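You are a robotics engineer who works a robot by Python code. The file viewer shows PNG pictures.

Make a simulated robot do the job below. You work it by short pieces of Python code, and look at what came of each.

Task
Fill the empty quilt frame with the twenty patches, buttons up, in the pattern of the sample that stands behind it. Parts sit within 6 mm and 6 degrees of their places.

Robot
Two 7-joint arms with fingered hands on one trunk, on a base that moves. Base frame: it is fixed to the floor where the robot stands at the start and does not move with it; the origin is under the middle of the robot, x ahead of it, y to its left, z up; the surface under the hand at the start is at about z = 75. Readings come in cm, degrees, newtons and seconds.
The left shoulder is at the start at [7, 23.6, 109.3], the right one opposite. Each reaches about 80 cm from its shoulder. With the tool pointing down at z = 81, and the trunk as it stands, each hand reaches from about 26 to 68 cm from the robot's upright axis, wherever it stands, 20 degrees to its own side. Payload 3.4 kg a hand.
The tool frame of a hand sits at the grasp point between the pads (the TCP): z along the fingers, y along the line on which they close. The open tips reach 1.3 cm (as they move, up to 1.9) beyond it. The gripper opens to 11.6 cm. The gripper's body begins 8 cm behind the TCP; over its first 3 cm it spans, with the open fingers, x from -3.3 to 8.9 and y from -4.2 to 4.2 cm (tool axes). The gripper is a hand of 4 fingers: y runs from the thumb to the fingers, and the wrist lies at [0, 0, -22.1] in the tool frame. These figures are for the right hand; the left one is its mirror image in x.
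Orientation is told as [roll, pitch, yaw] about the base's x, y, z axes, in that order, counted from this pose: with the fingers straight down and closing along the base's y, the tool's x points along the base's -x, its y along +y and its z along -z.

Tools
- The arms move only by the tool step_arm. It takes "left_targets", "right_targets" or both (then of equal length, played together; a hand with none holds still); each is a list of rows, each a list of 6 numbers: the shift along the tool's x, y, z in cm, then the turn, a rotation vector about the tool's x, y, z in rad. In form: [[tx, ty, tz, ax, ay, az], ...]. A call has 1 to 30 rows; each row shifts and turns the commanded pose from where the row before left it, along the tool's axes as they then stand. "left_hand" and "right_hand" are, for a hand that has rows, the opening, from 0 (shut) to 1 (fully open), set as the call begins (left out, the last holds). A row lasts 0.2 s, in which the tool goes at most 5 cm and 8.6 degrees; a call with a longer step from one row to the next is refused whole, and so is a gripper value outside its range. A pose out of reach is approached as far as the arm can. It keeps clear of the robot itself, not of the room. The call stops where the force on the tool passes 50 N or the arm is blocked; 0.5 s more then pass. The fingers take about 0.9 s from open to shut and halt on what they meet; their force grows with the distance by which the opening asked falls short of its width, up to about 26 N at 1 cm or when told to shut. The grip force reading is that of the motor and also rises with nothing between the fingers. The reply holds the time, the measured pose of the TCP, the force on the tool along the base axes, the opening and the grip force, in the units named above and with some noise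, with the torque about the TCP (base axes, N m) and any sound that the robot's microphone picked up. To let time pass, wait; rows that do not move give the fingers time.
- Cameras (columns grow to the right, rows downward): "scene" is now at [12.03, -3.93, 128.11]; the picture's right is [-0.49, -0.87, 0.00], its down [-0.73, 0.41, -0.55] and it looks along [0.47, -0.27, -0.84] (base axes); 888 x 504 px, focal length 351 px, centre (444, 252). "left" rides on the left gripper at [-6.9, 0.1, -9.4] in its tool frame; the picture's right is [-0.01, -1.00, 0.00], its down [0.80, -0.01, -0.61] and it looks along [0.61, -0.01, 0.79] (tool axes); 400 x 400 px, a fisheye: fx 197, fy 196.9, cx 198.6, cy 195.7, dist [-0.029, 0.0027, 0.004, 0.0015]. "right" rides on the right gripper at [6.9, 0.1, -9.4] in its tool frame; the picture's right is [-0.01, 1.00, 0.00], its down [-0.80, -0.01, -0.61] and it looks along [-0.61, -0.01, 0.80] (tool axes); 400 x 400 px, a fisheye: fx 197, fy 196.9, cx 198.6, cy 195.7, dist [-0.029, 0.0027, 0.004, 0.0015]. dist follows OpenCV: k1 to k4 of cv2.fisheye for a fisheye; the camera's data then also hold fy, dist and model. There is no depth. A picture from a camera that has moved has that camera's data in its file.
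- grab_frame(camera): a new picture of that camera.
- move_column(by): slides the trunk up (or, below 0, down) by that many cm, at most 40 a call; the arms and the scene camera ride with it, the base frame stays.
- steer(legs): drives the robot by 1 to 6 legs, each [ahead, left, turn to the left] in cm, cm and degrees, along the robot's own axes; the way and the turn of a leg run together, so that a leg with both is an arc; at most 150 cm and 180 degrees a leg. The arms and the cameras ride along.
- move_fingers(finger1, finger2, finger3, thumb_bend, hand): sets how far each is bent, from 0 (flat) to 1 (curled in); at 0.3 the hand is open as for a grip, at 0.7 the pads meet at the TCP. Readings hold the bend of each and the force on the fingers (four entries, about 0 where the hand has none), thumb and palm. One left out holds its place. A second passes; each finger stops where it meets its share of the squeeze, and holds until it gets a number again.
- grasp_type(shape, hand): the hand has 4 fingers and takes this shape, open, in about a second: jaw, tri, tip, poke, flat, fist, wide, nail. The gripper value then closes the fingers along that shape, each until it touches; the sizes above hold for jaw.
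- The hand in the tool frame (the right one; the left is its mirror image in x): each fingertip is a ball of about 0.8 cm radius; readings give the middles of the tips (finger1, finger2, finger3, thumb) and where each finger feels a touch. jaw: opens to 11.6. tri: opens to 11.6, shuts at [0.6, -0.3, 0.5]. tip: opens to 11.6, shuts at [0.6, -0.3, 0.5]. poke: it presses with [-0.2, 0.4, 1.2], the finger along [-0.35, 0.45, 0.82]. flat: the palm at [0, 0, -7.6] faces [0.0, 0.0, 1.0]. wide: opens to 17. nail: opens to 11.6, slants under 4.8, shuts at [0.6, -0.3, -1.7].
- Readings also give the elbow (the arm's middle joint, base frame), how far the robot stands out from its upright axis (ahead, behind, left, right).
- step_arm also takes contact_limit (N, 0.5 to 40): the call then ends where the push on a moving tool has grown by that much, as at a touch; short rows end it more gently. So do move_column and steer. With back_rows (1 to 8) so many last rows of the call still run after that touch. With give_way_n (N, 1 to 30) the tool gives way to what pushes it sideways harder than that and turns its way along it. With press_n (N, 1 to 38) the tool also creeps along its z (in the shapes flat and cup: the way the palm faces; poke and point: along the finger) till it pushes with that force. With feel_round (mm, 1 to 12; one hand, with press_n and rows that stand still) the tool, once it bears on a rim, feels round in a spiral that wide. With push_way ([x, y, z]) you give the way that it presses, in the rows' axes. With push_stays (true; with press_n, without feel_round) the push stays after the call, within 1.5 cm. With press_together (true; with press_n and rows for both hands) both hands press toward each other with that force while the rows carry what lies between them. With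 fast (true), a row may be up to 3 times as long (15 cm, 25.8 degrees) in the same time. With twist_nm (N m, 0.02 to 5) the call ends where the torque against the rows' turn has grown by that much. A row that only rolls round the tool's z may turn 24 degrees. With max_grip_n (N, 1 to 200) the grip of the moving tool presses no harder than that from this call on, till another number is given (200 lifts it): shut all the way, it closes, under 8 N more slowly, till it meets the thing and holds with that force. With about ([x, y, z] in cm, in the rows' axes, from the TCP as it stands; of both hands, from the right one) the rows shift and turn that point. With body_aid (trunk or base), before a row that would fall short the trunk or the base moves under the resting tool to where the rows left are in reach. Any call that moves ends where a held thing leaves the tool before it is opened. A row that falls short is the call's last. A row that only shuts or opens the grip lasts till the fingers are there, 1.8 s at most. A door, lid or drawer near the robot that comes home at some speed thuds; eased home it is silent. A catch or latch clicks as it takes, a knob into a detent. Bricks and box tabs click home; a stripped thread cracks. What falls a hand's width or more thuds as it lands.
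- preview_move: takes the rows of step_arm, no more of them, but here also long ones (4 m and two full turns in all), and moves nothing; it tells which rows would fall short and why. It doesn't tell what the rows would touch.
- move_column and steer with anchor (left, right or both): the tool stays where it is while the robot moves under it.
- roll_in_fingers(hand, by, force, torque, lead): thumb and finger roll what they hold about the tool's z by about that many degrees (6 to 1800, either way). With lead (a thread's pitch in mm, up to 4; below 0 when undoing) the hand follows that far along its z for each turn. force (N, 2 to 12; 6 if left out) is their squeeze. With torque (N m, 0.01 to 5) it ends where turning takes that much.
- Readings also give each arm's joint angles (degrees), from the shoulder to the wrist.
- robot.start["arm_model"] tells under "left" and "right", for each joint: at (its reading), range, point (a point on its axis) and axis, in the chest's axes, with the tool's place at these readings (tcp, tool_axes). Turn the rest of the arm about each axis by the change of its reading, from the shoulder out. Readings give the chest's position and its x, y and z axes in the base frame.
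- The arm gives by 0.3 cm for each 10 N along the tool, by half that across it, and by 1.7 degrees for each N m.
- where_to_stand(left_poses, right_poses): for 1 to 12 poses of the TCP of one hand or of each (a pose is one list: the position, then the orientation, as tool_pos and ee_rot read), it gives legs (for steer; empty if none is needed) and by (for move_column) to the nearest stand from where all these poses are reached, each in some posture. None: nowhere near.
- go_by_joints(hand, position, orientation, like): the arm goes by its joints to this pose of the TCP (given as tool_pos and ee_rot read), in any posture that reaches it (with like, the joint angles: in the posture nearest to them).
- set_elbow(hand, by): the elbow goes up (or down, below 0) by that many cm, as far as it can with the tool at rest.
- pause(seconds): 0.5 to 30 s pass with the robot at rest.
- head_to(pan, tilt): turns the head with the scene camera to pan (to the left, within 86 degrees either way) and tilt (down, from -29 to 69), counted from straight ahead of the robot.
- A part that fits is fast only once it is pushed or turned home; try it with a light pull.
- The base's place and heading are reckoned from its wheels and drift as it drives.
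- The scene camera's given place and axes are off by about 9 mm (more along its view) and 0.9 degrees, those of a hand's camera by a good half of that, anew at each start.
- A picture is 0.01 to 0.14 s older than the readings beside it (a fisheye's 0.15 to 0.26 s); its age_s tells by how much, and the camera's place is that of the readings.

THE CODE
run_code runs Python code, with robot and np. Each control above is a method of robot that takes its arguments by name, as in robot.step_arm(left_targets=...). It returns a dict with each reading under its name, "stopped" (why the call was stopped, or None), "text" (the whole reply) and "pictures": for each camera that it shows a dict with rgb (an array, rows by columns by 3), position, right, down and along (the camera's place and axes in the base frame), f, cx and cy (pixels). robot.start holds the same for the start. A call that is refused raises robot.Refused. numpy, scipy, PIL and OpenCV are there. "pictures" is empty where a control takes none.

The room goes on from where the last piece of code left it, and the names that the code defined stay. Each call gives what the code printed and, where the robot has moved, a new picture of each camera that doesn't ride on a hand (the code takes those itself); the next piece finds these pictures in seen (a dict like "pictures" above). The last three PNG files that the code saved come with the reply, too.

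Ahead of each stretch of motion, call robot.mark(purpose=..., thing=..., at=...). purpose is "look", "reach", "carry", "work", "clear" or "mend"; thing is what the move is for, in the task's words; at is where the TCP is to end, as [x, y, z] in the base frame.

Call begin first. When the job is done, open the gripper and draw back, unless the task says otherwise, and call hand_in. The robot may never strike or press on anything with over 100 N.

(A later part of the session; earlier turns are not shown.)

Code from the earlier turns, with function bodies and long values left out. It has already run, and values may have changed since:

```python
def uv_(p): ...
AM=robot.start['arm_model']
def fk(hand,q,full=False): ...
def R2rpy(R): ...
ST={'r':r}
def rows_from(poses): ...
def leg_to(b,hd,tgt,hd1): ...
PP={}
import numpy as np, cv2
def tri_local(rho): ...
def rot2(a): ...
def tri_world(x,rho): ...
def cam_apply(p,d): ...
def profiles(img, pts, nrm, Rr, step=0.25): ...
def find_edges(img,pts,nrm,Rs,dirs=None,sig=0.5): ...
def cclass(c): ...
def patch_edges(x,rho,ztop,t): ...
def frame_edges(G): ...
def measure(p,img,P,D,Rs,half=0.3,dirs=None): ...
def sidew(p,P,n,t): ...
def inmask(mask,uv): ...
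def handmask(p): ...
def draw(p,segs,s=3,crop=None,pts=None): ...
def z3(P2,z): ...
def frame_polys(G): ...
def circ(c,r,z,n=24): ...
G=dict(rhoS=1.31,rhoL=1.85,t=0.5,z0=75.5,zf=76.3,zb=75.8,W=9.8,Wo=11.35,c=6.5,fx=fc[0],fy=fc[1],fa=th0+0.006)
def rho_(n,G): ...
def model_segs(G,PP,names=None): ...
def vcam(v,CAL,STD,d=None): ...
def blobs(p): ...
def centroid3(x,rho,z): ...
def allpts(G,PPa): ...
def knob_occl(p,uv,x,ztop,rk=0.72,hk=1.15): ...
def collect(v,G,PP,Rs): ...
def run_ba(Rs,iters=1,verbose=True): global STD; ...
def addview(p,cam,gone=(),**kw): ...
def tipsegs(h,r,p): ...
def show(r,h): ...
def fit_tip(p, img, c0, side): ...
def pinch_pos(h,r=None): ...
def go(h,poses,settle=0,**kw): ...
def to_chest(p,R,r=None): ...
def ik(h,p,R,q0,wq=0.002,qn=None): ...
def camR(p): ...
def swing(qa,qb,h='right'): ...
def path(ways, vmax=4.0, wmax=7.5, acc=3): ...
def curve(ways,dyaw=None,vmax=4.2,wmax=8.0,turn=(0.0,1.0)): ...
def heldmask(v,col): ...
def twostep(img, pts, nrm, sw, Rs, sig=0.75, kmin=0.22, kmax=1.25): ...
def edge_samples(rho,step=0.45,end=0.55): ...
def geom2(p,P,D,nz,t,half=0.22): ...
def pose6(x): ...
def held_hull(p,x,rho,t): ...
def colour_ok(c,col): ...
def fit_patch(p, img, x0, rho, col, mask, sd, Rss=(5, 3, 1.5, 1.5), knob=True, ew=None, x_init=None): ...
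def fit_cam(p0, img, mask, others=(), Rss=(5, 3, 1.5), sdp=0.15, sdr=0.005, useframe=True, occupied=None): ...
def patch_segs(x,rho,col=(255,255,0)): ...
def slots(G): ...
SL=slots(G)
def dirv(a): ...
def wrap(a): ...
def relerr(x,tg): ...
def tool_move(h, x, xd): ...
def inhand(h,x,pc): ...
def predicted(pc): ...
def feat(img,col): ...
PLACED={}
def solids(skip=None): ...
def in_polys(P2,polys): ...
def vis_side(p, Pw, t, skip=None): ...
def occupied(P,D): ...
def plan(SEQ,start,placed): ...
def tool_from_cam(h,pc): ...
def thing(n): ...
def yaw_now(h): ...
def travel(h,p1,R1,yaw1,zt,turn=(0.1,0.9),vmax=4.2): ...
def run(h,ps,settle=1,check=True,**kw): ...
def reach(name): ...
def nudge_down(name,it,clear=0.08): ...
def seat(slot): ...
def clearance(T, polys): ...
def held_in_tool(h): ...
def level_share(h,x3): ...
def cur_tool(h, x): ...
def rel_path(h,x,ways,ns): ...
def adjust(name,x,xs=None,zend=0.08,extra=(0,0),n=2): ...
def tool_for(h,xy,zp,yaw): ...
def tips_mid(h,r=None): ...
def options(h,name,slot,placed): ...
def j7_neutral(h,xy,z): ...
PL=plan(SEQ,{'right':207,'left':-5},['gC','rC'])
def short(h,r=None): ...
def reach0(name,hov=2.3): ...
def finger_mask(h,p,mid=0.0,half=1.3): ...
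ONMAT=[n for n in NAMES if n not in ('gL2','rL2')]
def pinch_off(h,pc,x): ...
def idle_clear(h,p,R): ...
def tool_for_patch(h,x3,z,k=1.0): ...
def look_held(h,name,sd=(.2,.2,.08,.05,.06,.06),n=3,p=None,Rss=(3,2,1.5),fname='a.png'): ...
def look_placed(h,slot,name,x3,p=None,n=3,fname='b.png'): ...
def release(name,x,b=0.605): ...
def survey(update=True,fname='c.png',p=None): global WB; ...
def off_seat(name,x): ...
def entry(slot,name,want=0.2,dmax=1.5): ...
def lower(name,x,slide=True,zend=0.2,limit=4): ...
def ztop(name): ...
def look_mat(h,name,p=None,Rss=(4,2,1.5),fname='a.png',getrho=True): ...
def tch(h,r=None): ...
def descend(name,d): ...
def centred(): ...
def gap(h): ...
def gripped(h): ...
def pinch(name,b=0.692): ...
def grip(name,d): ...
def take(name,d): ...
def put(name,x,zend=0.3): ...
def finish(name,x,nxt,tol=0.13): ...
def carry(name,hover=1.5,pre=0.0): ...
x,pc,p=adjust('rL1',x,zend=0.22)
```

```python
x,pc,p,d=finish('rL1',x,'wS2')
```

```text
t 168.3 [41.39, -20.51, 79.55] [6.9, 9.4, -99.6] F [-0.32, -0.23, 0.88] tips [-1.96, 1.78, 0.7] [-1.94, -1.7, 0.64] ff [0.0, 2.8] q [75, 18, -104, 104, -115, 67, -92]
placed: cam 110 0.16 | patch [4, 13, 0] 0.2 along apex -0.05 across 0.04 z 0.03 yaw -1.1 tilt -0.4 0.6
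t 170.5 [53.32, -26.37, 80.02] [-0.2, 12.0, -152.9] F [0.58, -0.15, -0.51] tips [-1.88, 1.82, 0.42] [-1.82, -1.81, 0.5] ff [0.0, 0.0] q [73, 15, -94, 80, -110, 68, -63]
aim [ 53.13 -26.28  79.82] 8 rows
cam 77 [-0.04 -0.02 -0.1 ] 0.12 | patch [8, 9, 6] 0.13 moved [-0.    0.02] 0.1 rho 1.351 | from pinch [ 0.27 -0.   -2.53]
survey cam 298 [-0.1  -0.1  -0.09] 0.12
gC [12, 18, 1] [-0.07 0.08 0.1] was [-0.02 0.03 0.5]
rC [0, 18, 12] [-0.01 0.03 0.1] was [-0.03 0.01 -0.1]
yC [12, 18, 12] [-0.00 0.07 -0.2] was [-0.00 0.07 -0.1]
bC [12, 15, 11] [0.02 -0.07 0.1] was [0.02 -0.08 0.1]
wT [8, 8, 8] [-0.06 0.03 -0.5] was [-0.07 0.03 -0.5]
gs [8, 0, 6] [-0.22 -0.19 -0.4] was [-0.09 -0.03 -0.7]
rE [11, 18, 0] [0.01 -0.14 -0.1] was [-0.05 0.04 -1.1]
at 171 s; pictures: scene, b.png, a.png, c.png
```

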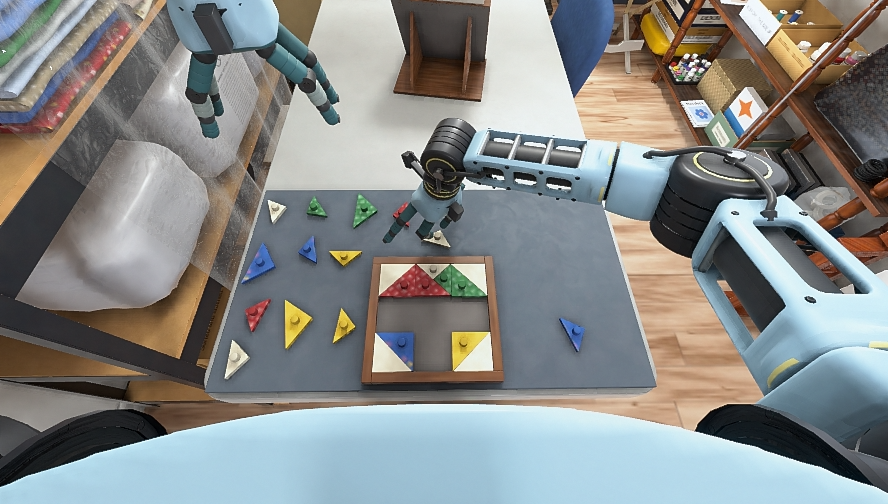

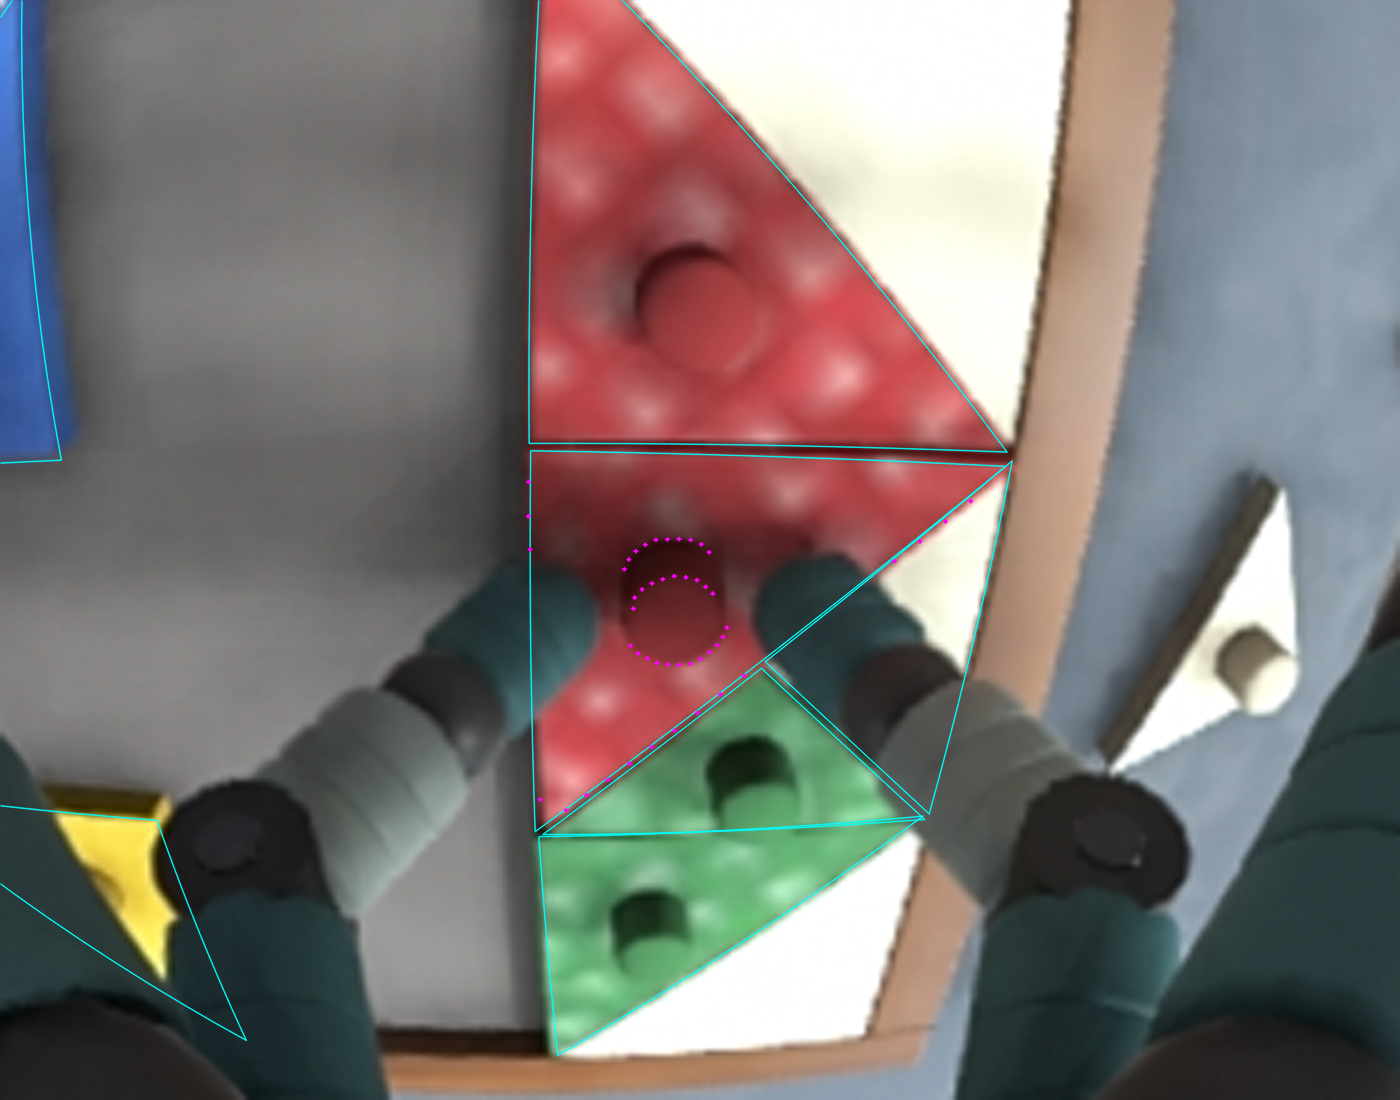

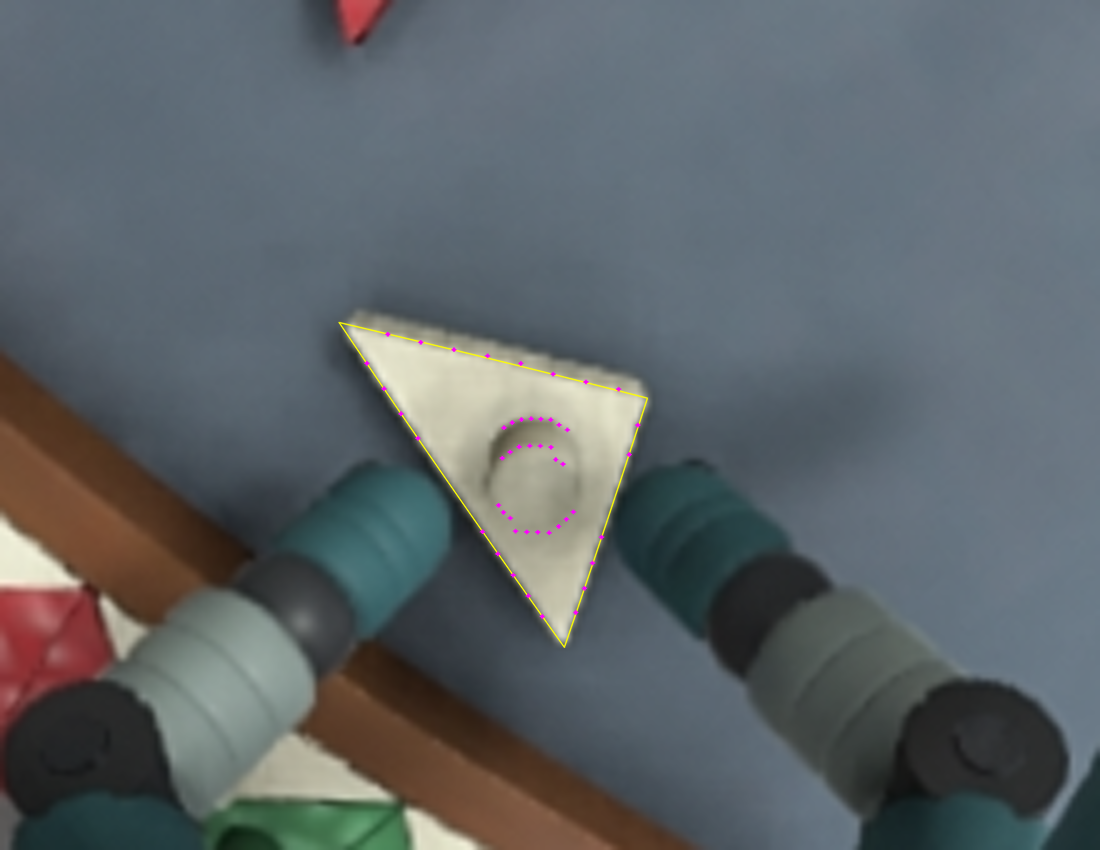

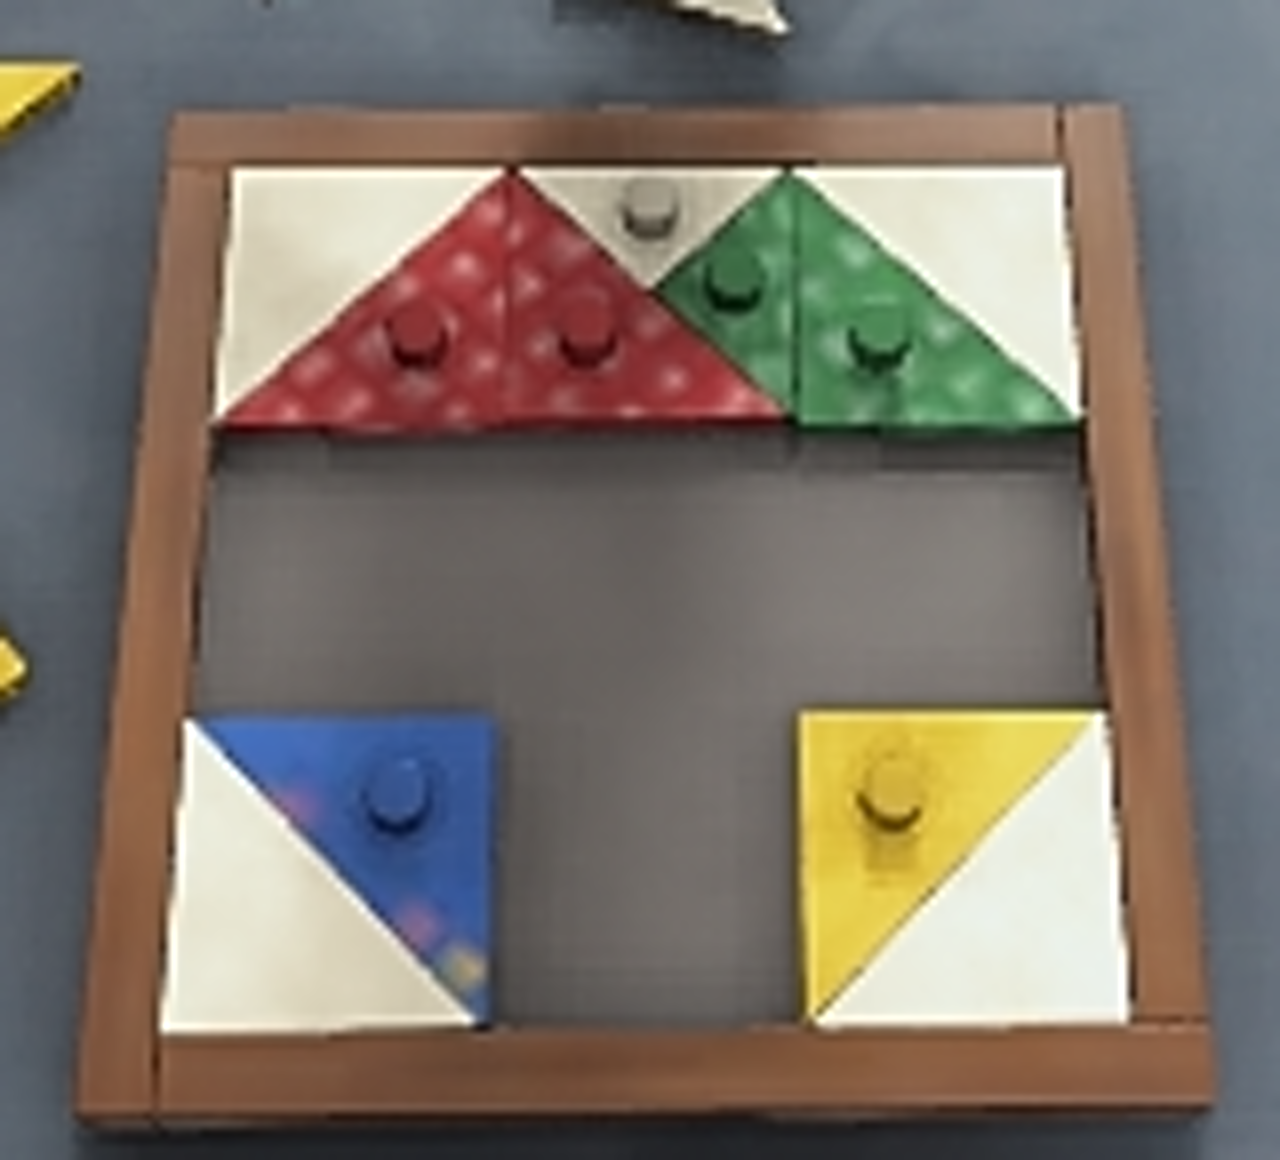

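```python
PLACED['rE']=('rL1',SL['rE']+np.r_[rot2(SL['rE'][2])@[0.0,-0.1],np.radians(-0.3)])
name='wS2'; h='right'
xe,c=entry('wR',name); print((xe-SL['wR'])[:2],np.degrees(xe[2]-SL['wR'][2]),c,PL[name])
for yy in (PL[name][3]+np.degrees(xe[2]-SL['wR'][2]),PL[name][3]+6):
    p1,R1=tool_for(h,xe,G['zf']+1.2,yy); ps=travel(h,p1,R1,yy,82.6); tx=robot.preview_move(right_targets=rows_from(ps))['text']; print(round(yy),len(ps),tx[:300])
    print(idle_clear(h,p1,R1))
print([l for l in ST['r']['text'].split('\n') if 'allow' in l])
```

```text
[0.51044534 0.81900386] -13.999999999999995 0.20614180672115445 ('right', 'wR', np.float64(207.364484665896), np.float64(315.74198545643503), -120)
302 15 every row is in reach
right fingertips at the last pose, as now bent (base frame): [[40.7, -21.8, 81.0], [35.9, -28.6, 78.4], [32.8, -30.5, 78.3], [24.8, -31.5, 80.6]]
1.9403760452123078
322 17 every row is in reach
right fingertips at the last pose, as now bent (base frame): [[37.6, -20.1, 81.0], [35.5, -28.2, 78.4], [33.2, -31.0, 78.3], [26.0, -34.7, 80.7]]
2.666961179197088
["right joints allow a turn about the tool's z of: [260.0, -110.0]"]
at 171 s; pictures: scene
```

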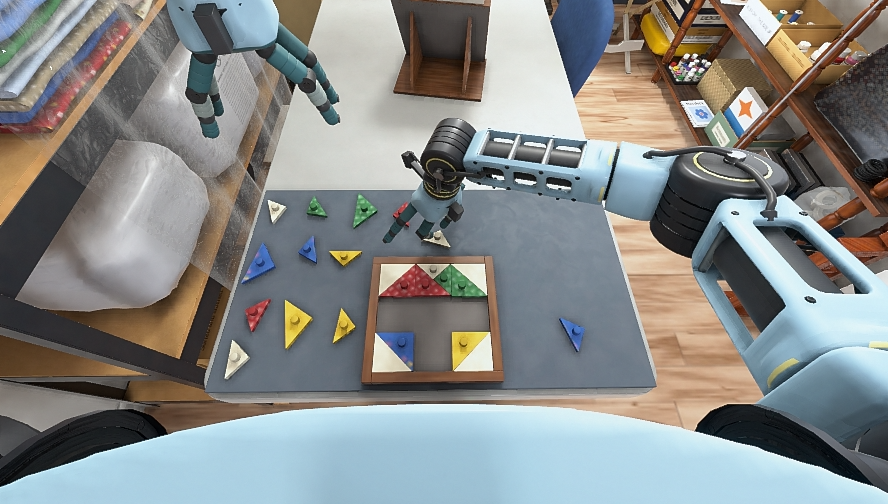

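```python
x,pc,p=take('wS2',d)
```

```text
t 171.8 [53.03, -26.39, 78.25] [-0.2, 12.1, -152.8] F [-0.32, 0.07, -0.06] tips [-1.88, 1.82, 0.42] [-1.82, -1.81, 0.5] ff [0.1, 0.0] q [71, 15, -95, 79, -112, 66, -63]
cam 53 [-0.07  0.12  0.03] 0.14 | patch [8, 8, 4] 0.16 moved [-0.   -0.01] -0.2 rho 1.351 | from pinch [ 0.06  0.   -0.81]
t 172.5 [53.07, -26.53, 78.59] [-0.2, 12.1, -152.8] F [-0.01, -0.14, 0.23] tips [-1.88, 1.82, 0.42] [-1.82, -1.81, 0.5] ff [0.0, 0.0] q [71, 15, -95, 79, -112, 66, -63]
cam 55 [ 0.06 -0.12  0.03] 0.2 | patch [8, 8, 4] 0.13 moved [-0.   -0.01] 0.1 rho 1.351 | from pinch [ 0.05  0.01 -0.87]
Traceback (most recent call last):
  File "code97", line 1, in <module>
    x,pc,p=take('wS2',d)
           ~~~~^^^^^^^^^
  File "code90", line 27, in take
    h=PL[name][0]; x,pc,p,d=grip(name,d)
                            ~~~~^^^^^^^^
  File "code90", line 24, in grip
    assert ST['fitok']; x,pc,p,d=descend(name,d); assert centred()
                                                         ~~~~~~~^^
AssertionError
at 173 s; pictures: scene, a.png
```

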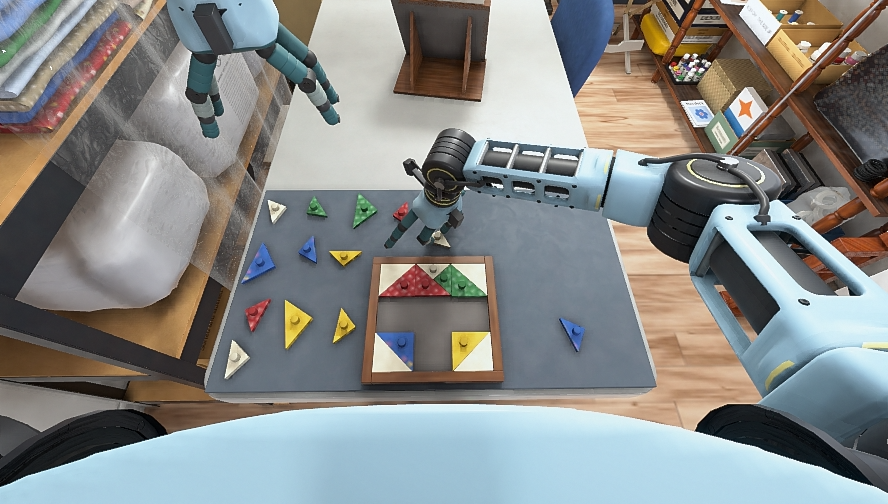

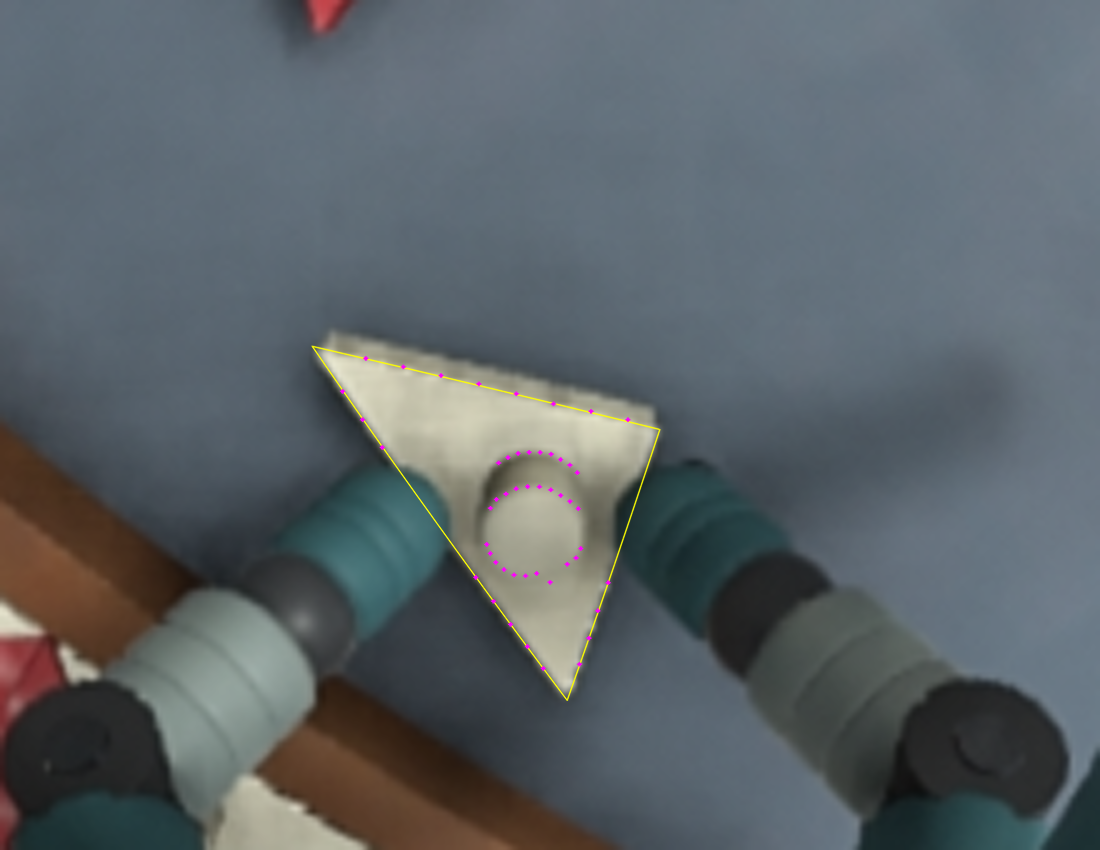

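```python
ST['r']=robot.pause(seconds=0.5); short(h)
x,pc,p,d=look_mat(h,name,Rss=(2,1.5),getrho=False)
if abs(ST['it'][0])<0.2 and -1.12<ST['it'][2]<-0.8:
    x,pc,p,d=pinch(name); print(gripped(h))
```

```text
t 173.0 [53.06, -26.56, 78.6] [-0.2, 12.1, -152.8] F [-0.08, 0.13, -0.17] tips [-1.88, 1.82, 0.42] [-1.82, -1.81, 0.5] ff [0.0, 0.1] q [71, 15, -95, 79, -112, 66, -63]
cam 55 [ 0.07 -0.1   0.02] 0.22 | patch [7, 8, 5] 0.19 moved [0.   0.01] 0.1 rho 1.351 | from pinch [ 0.02 -0.03 -0.92]
t 174.2 [52.99, -26.46, 78.62] [-0.2, 12.1, -152.9] F [0.04, 0.09, 1.04] tips [-1.85, 1.29, 0.61] [-1.91, -1.44, 0.61] ff [3.6, 3.6] q [72, 15, -95, 79, -112, 66, -63]
touch [[0.06, -0.35, 0.26], [-0.11, 0.11, 0.58]]
cam 57 [0.08 0.05 0.14] 0.17 | patch [6, 7, 4] 0.17 moved [ 0.01 -0.02] -0.0 rho 1.351 | from pinch [ 0.    0.08 -1.  ]
True
at 174 s; pictures: scene, a.png
```

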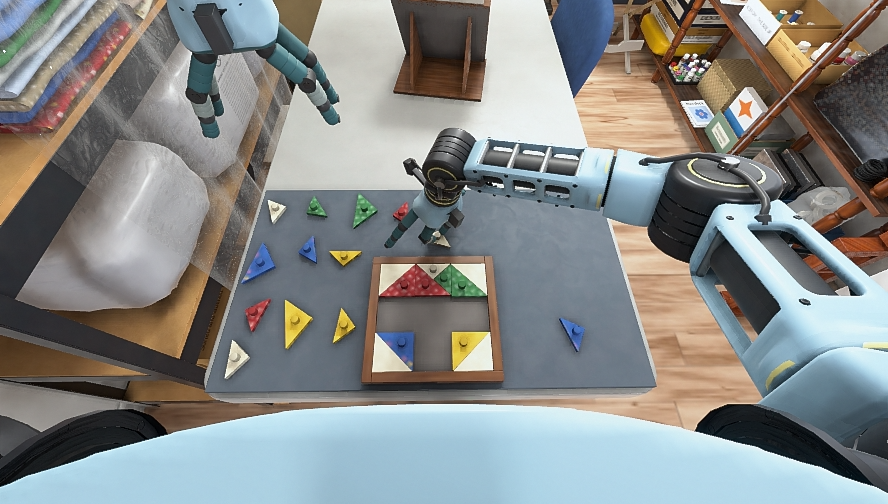

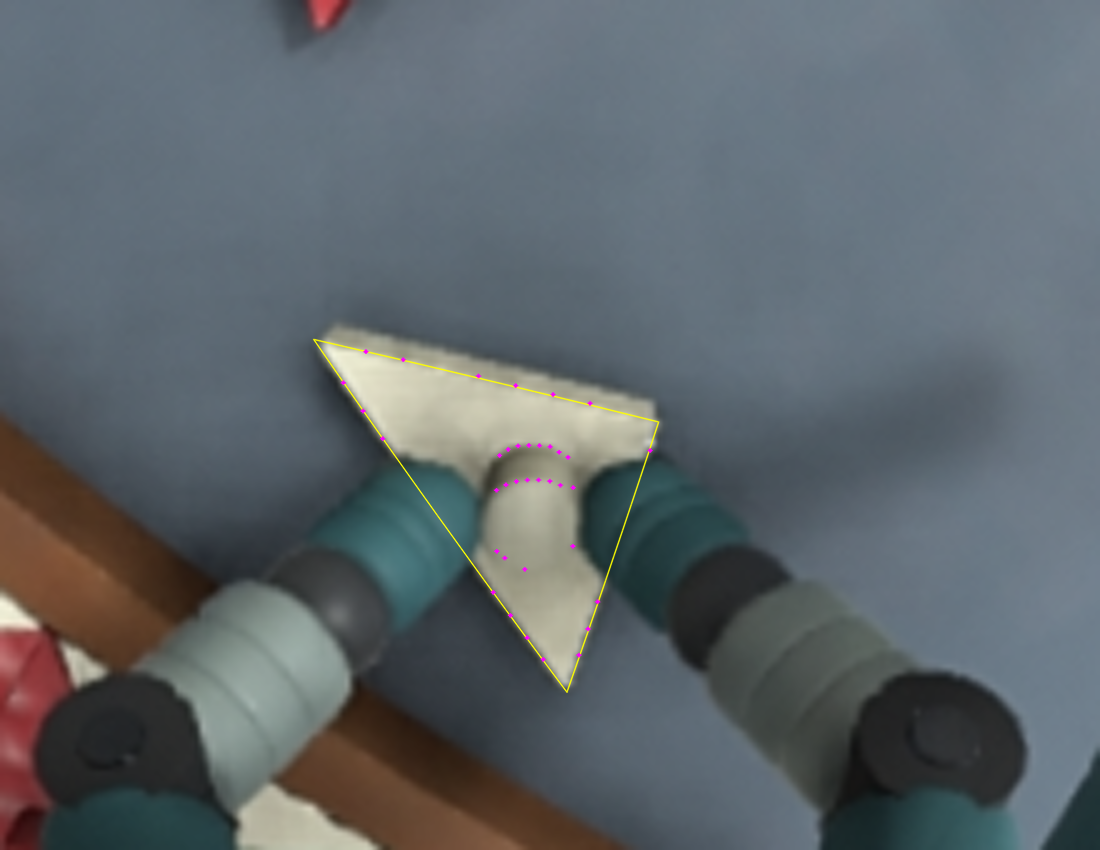

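```python
def centred(): it=ST['it']; return ST['fitok'] and abs(it[0])<0.2 and abs(it[1])<0.3 and -1.12<it[2]<-0.8
x,pc,p=carry('wS2'); print(tch('right'))
```

```text
t 178.0 [33.44, -28.13, 80.78] [0.1, 12.1, -58.5] F [0.31, 0.31, -0.56] tips [-1.81, 1.13, 0.54] [-1.95, -1.48, 0.6] ff [3.1, 3.1] q [75, 37, -102, 118, -101, 70, -144]
aim [ 33.47 -28.19  80.82] 16 rows; entry offset [0.51 0.82] clear 0.21 level 1
cam 72 [ 0.21  0.05 -0.08] [-0.06 -0.4   0.71] 0.15 | patch [7, 7, 3] 0.25 sd [0.02 0.03 0.06] [0.4 1.1 1.3] slip [-0.15 -0.07  0.01] [-0.1  0.7 -2.5]
along apex 1.04 across -0.29 z 1.61 yaw -15.0 tilt 0.4 -2.8 in tool [-2.08 -0.15  1.47]
[[-0.04, -0.54, 0.15], [0.08, 0.58, -0.04]]
at 178 s; pictures: scene, a.png
```

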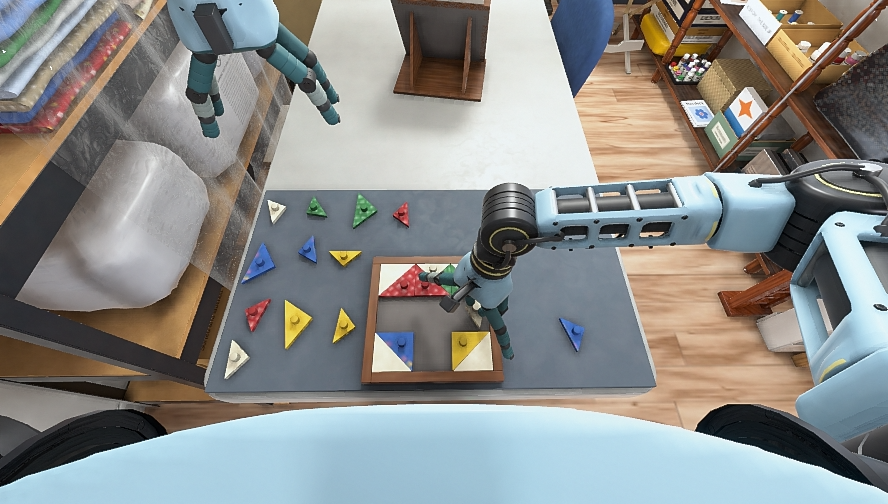

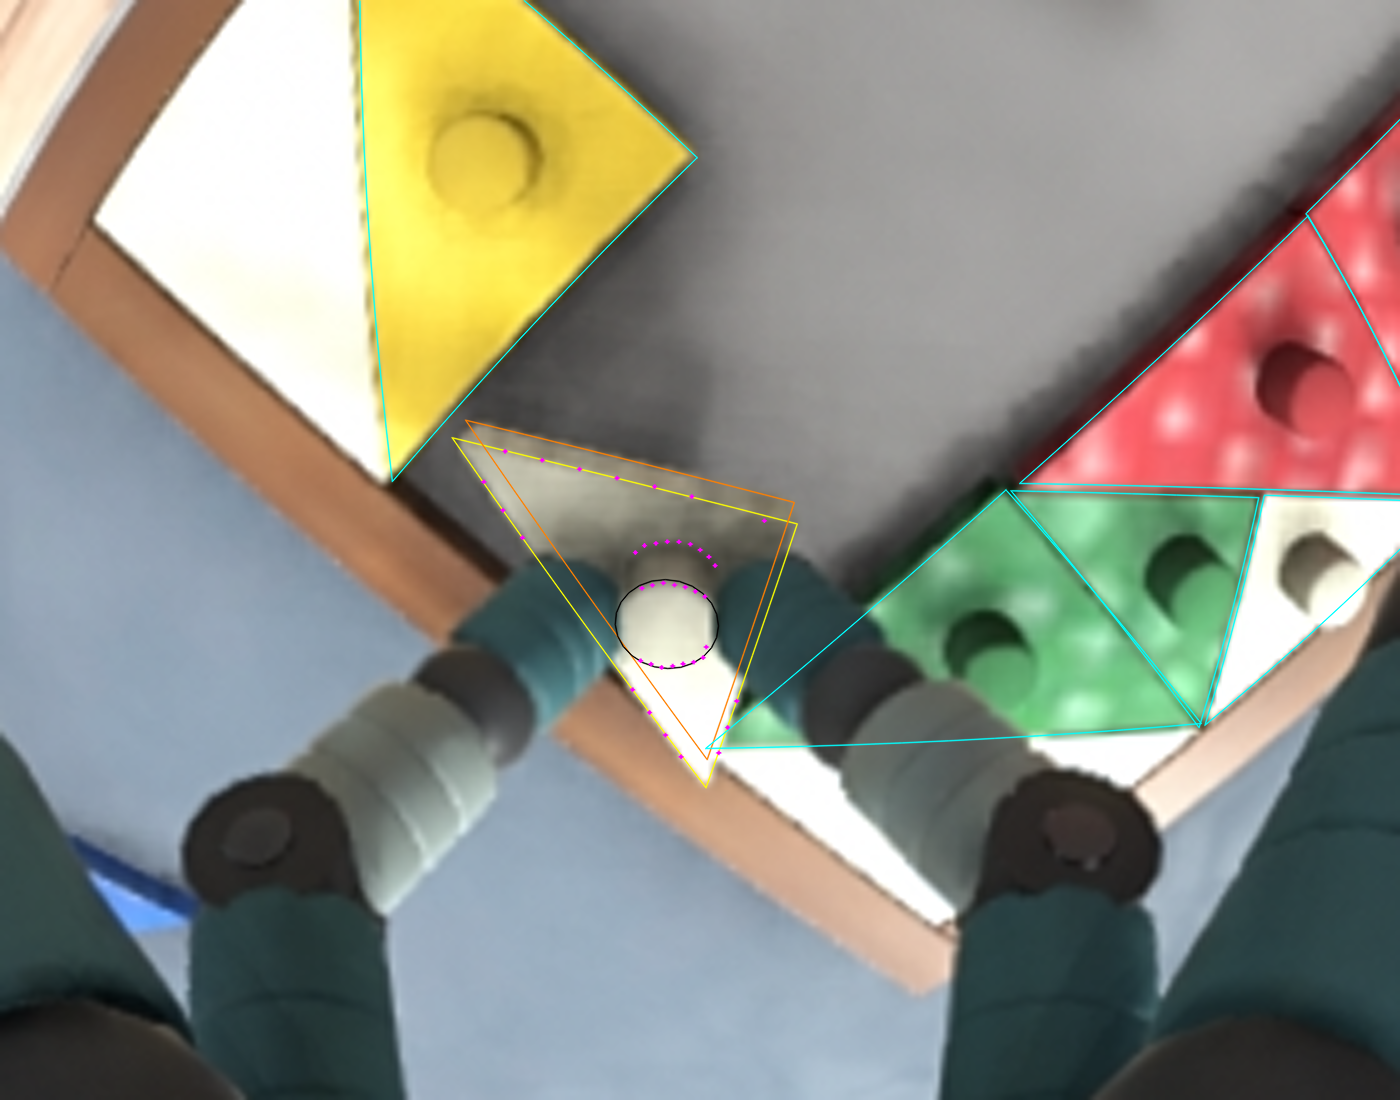

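```python
x,pc,p=put('wS2',x,zend=0.33); print(tch('right'))
```

```text
STOPPED stopped in row 10 (right hand): the force on the tool changed by as much as was asked; the commanded pose now lies on the row's line, as far along as the tool got
t 180.4 [32.65, -29.13, 79.42] [-2.1, 10.5, -45.9] F [0.82, 2.24, 2.84] tips [-1.91, 1.19, 0.59] [-1.95, -1.48, 0.6] ff [2.8, 4.7] q [75, 34, -104, 116, -101, 73, -156]
cam 48 [0.05 0.05 0.08] [ 0.   -0.   -0.46] 0.07 | patch [8, 7, 3] 0.31 sd [0.02 0.03 0.05] [0.4 1.  1.2] slip [0.   0.07 0.01] [-0.9  1.3  0.2]
along apex 0.07 across 0.02 z 0.09 yaw -1.5 tilt 1.5 0.1 | from seat: along apex 0.19 across 0.02 z 0.09 yaw -1.5 tilt 1.5 0.1 level 1 off 0.24
[[0.06, -0.52, 0.14], [-0.02, 0.35, 0.37]]
at 180 s; pictures: scene, a.png
```

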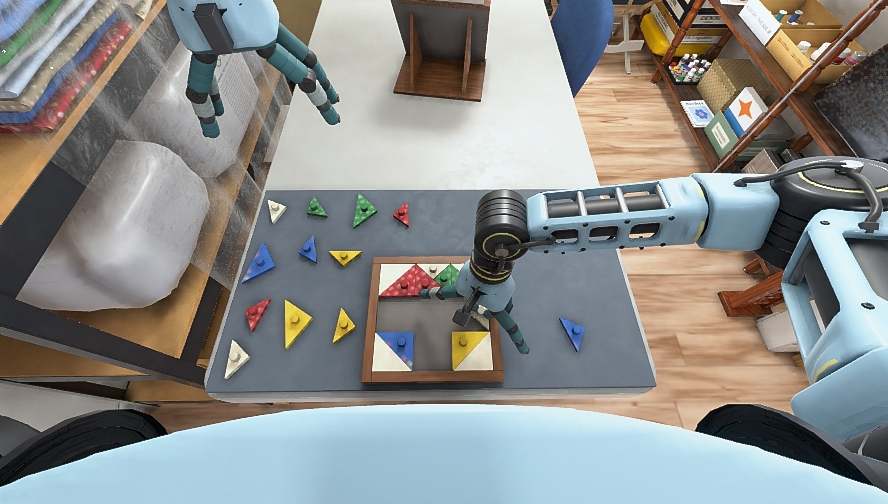

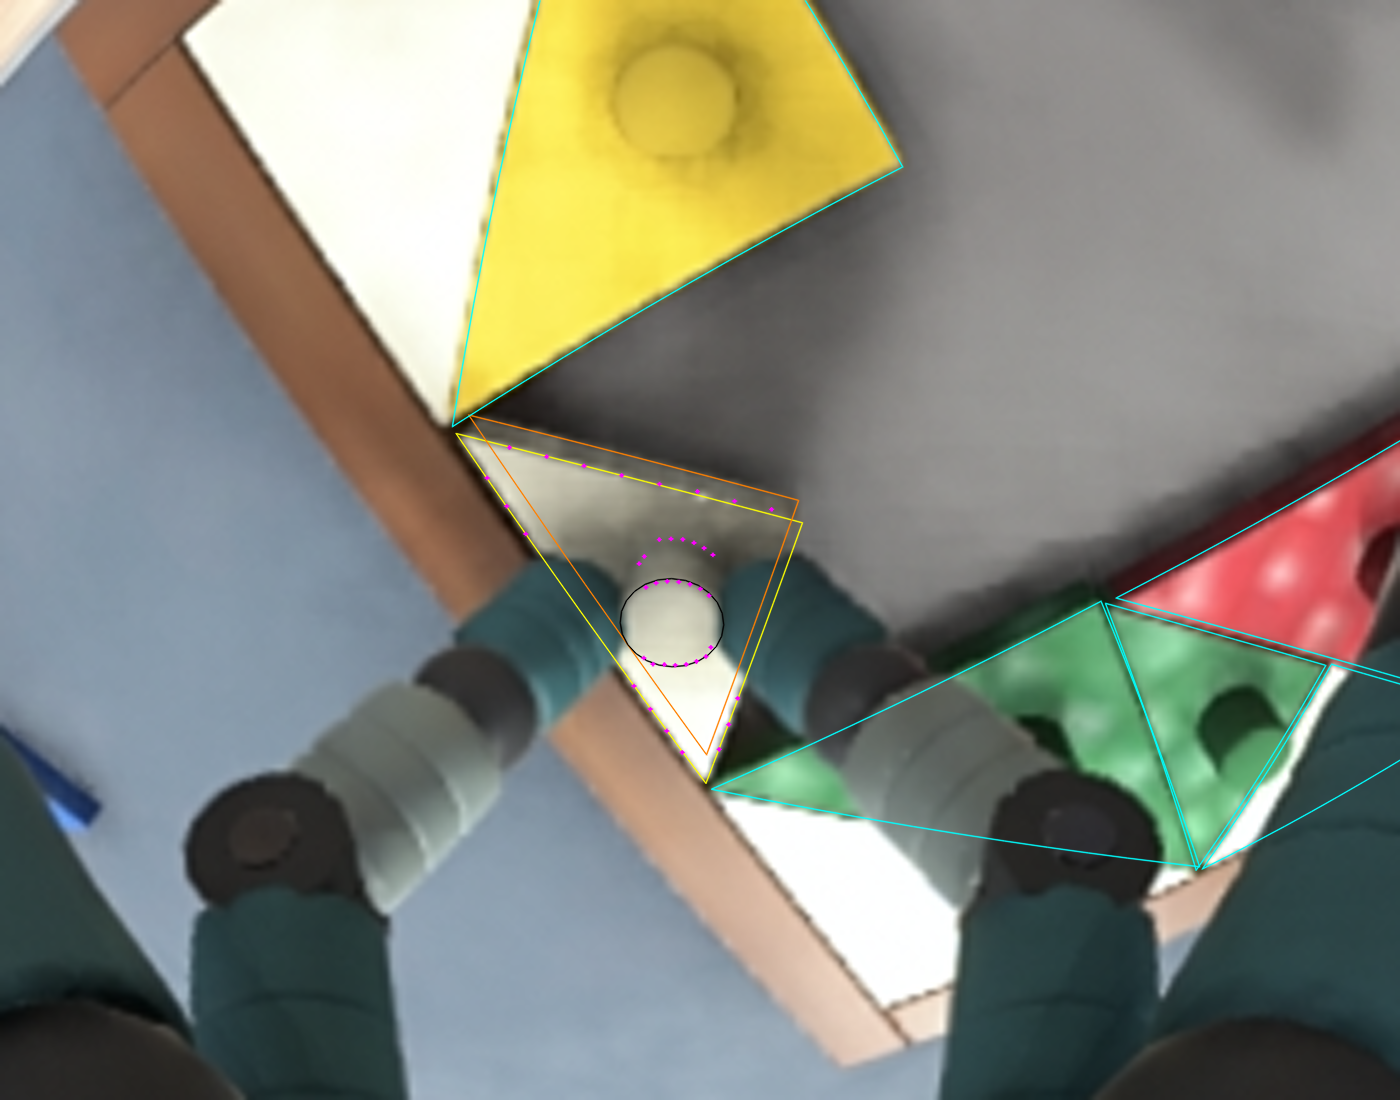

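```python
x,pc,p=adjust('wS2',x,zend=0.22,extra=(-0.02,0)); print(tch('right'),off_seat('wS2',x))
```

```text
t 181.3 [32.65, -29.36, 79.46] [-2.2, 10.5, -44.2] F [0.84, 2.05, -0.34] tips [-1.91, 1.19, 0.59] [-1.95, -1.48, 0.6] ff [3.5, 1.3] q [76, 35, -105, 116, -101, 73, -158]
cam 45 [0.1  0.03 0.1 ] [ 0.02 -0.18  0.21] 0.11 | patch [8, 7, 3] 0.25 sd [0.02 0.03 0.05] [0.4 0.9 1.4] slip [0.03 0.05 0.01] [-0.1  1.1 -1.1]
along apex -0.04 across 0.01 z 0.15 yaw -0.6 tilt 2.6 -1.0 | from seat: along apex 0.08 across 0.01 z 0.15 yaw -0.6 tilt 2.6 -1.0
[[0.06, -0.38, 0.28], [0.12, 0.71, 0.03]] 0.10587720302091115
at 181 s; pictures: scene, a.png
```

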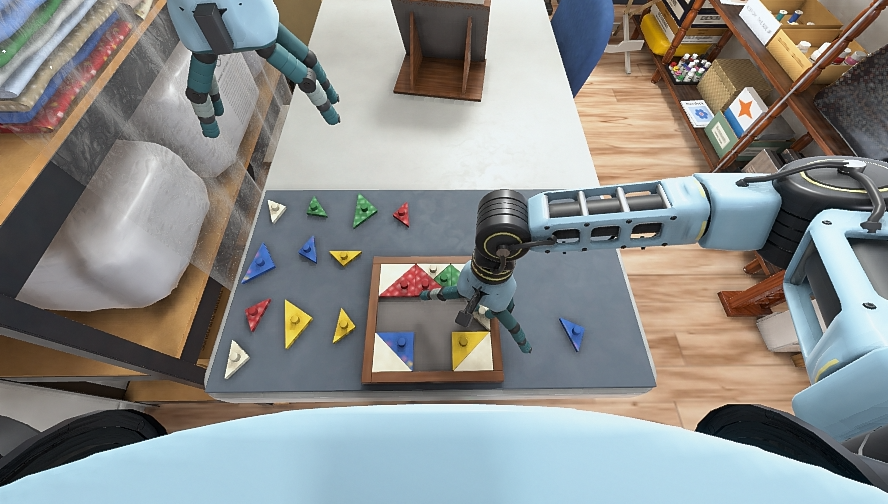

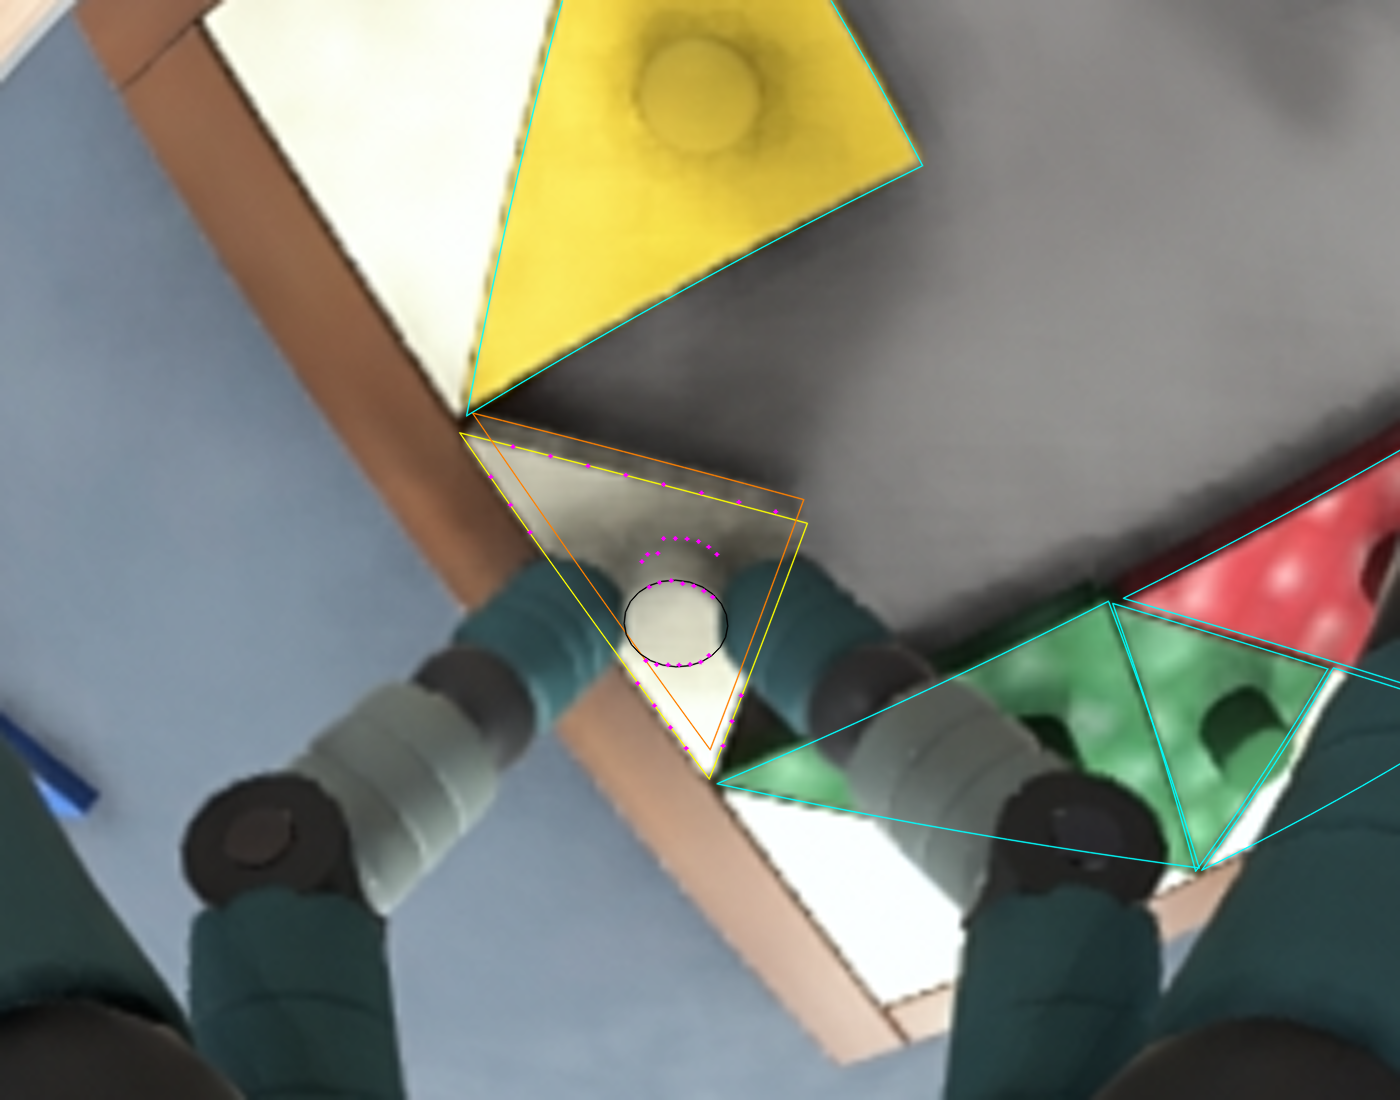

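```python
save=dict(PLACED)
def sim_order(order):
    PLACED.clear(); PLACED.update(save); PLACED['wR']=('wS2',seat('wR')+np.r_[0.06*dirv(SL['wR'][2]),0])
    nm={v[1]:k for k,v in PL.items()}
    for s in order:
        xe,c=entry(s,nm[s]); print(s,round(c,2),(xe-seat(s))[:2].round(2),round(np.degrees(xe[2]-seat(s)[2])),end=' | ')
        PLACED[s]=(nm[s],SL[s]+0.6*(seat(s)-SL[s]))
    print(); PLACED.clear(); PLACED.update(save)
sim_order(['bs','wB','yE','wL','rs','bE','ys','gE','yM','bM','rM','gM'])
sim_order(['wB','bs','yE'])
for s in SL: print(s,(rot2(G['fa']).T@(SL[s][:2]-[G['fx'],G['fy']])).round(2),round(np.degrees(wrap(SL[s][2]-G['fa']))))
for n in ONMAT: print(n,(rot2(G['fa']).T@(PP[n][:2]-[G['fx'],G['fy']])).round(2),round(np.degrees(wrap(PP[n][2]-G['fa']))))
```

```text
bs 0.24 [ 0.13 -0.4 ] 0 | wB 0.05 [ 0.06 -0.01] 0 | yE 0.22 [0.7  0.15] 0 | wL 0.12 [-0.06 -0.17] 0 | rs 0.21 [-0.32 -0.36] 0 | bE 0.13 [ 0.06 -0.29] 0 | ys 0.2 [0.32 0.36] 0 | gE 0.1 [-0.09  0.29] 0 | yM 0.15 [ 0.29 -0.06] 0 | bM 0.11 [-0.03 -0.24] 0 | rM 0.1 [-0.24  0.03] 0 | gM 0.1 [0.04 0.18] 0 | 
wB 0.17 [ 1.3  -0.75] -18 | bs 0.2 [ 0.44 -0.49] 0 | yE 0.22 [0.7  0.15] 0 | 
rC [5.23 5.23] -135
rE [5.23 1.37] 135
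gC [ 5.23 -5.23] 135
gE [ 1.37 -5.23] 45
yC [-5.23 -5.23] 45
yE [-5.23 -1.37] -45
bC [-5.23  5.23] -45
bE [-1.37  5.23] -135
wT [ 8.53 -0.  ] -180
gs [ 6.6  -1.93] 90
wR [ 0.   -8.53] 90
ys [-1.93 -6.6 ] 0
wB [-8.53  0.  ] 0
bs [-6.6   1.93] -90
wL [-0.    8.53] -90
rs [1.93 6.6 ] -180
rM [ 1.93 -0.  ] -180
gM [ 0.   -1.93] 90
yM [-1.93  0.  ] 0
bM [-0.    1.93] -90
wS1 [23.69 33.13] -69
gS1 [23.74 25.09] 125
gL1 [23.38 14.47] -91
rS1 [22.28  6.64] 95
bL2 [10.66 33.05] -102
bS1 [13.62 24.71] 104
yS1 [11.97 17.3 ] 180
rS2 [ 0.76 31.94] 74
yL2 [-0.88 24.17] -77
yS2 [-1.83 15.55] -96
wS3 [-7.24 32.84] -85
bS2 [ -3.33 -25.02] -71
at 181 s; pictures: none, as the robot has not moved
```

```python
r=ST['r']; cp=np.array(r['chest position']); Rc=np.array(r['chest axes']).T
def elbow(h,q):
    a,B,pts,axs=fk(h,q,True); return cp+Rc@pts[3]
print(elbow('left',r['left_joint angles']),r['left_elbow'],elbow('right',r['right_joint angles']),r['right_elbow'])
for n,(hh,slot,y0,y1,off) in PL.items():
    if hh!='left': continue
    out=[]
    for xy,y,z in ((PP[n],y0,77.7),(SL[slot],y1,78.5)):
        p1,R1=tool_for('left',xy,z,y); q,e=ik('left',p1,R1,[75,30,-100,110,-110,80,0],wq=0.001); out.append((uv_(elbow('left',q)).tolist(),round(e,2),int(q[3]),int(q[6])))
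    print(n,slot,round(y0),round(y1),out)
print(AM['left']['range'])
```

```text
[ 38.17611185  18.68721882 128.52304517] [38.34, 18.65, 128.76] [ 23.80004804 -58.05997103 110.00182902] [23.72, -58.47, 110.03]
wS1 wB 7 76 [([34.2, 28.6, 110.8], np.float64(0.0), 70, -40), ([36.4, 14.7, 100.5], np.float64(0.0), 118, 103)]
yL2 yE 88 121 [([26.8, 34.2, 110.7], np.float64(0.0), 128, 80), ([36.1, 14.5, 100.0], np.float64(0.0), 109, 138)]
wS3 wL 81 76 [([16.0, 37.7, 115.0], np.float64(0.0), 138, 62), ([36.3, 23.0, 105.6], np.float64(0.0), 118, 87)]
rS2 rs -120 -14 [([19.5, 37.2, 114.3], np.float64(0.0), 119, -162), ([37.6, 23.3, 109.2], np.float64(0.0), 120, 4)]
bL2 bE 64 31 [([27.6, 34.1, 112.1], np.float64(0.0), 104, 33), ([37.7, 20.7, 106.1], np.float64(0.0), 120, 51)]
yS2 ys 30 126 [([31.9, 30.0, 108.5], np.float64(0.0), 131, 41), ([37.3, 9.3, 101.2], np.float64(0.0), 93, 139)]
gL1 gE -86 51 [([38.5, 21.1, 108.5], np.float64(0.0), 67, -123), ([39.6, 9.8, 105.2], np.float64(0.0), 95, 68)]
yS1 yM 45 -134 [([35.4, 26.8, 109.5], np.float64(0.0), 102, 35), ([39.9, 18.9, 110.3], np.float64(0.0), 114, -116)]
bS1 bM -90 76 [([30.5, 32.0, 111.1], np.float64(0.0), 97, -125), ([38.3, 16.8, 104.3], np.float64(0.0), 108, 90)]
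rS1 rM -99 -14 [([40.0, 16.1, 107.9], np.float64(0.0), 62, -131), ([39.9, 17.0, 108.3], np.float64(0.0), 111, 8)]
gS1 gM -70 -104 [([35.6, 26.3, 109.2], np.float64(0.0), 69, -118), ([40.4, 17.3, 110.4], np.float64(0.0), 111, -83)]
[[-66.0, 170.0], [-23.0, 147.0], [-147.0, 147.0], [2.0, 144.0], [-164.0, 164.0], [-115.0, 115.0], [-172.0, 172.0]]
at 181 s; pictures: none, as the robot has not moved
```

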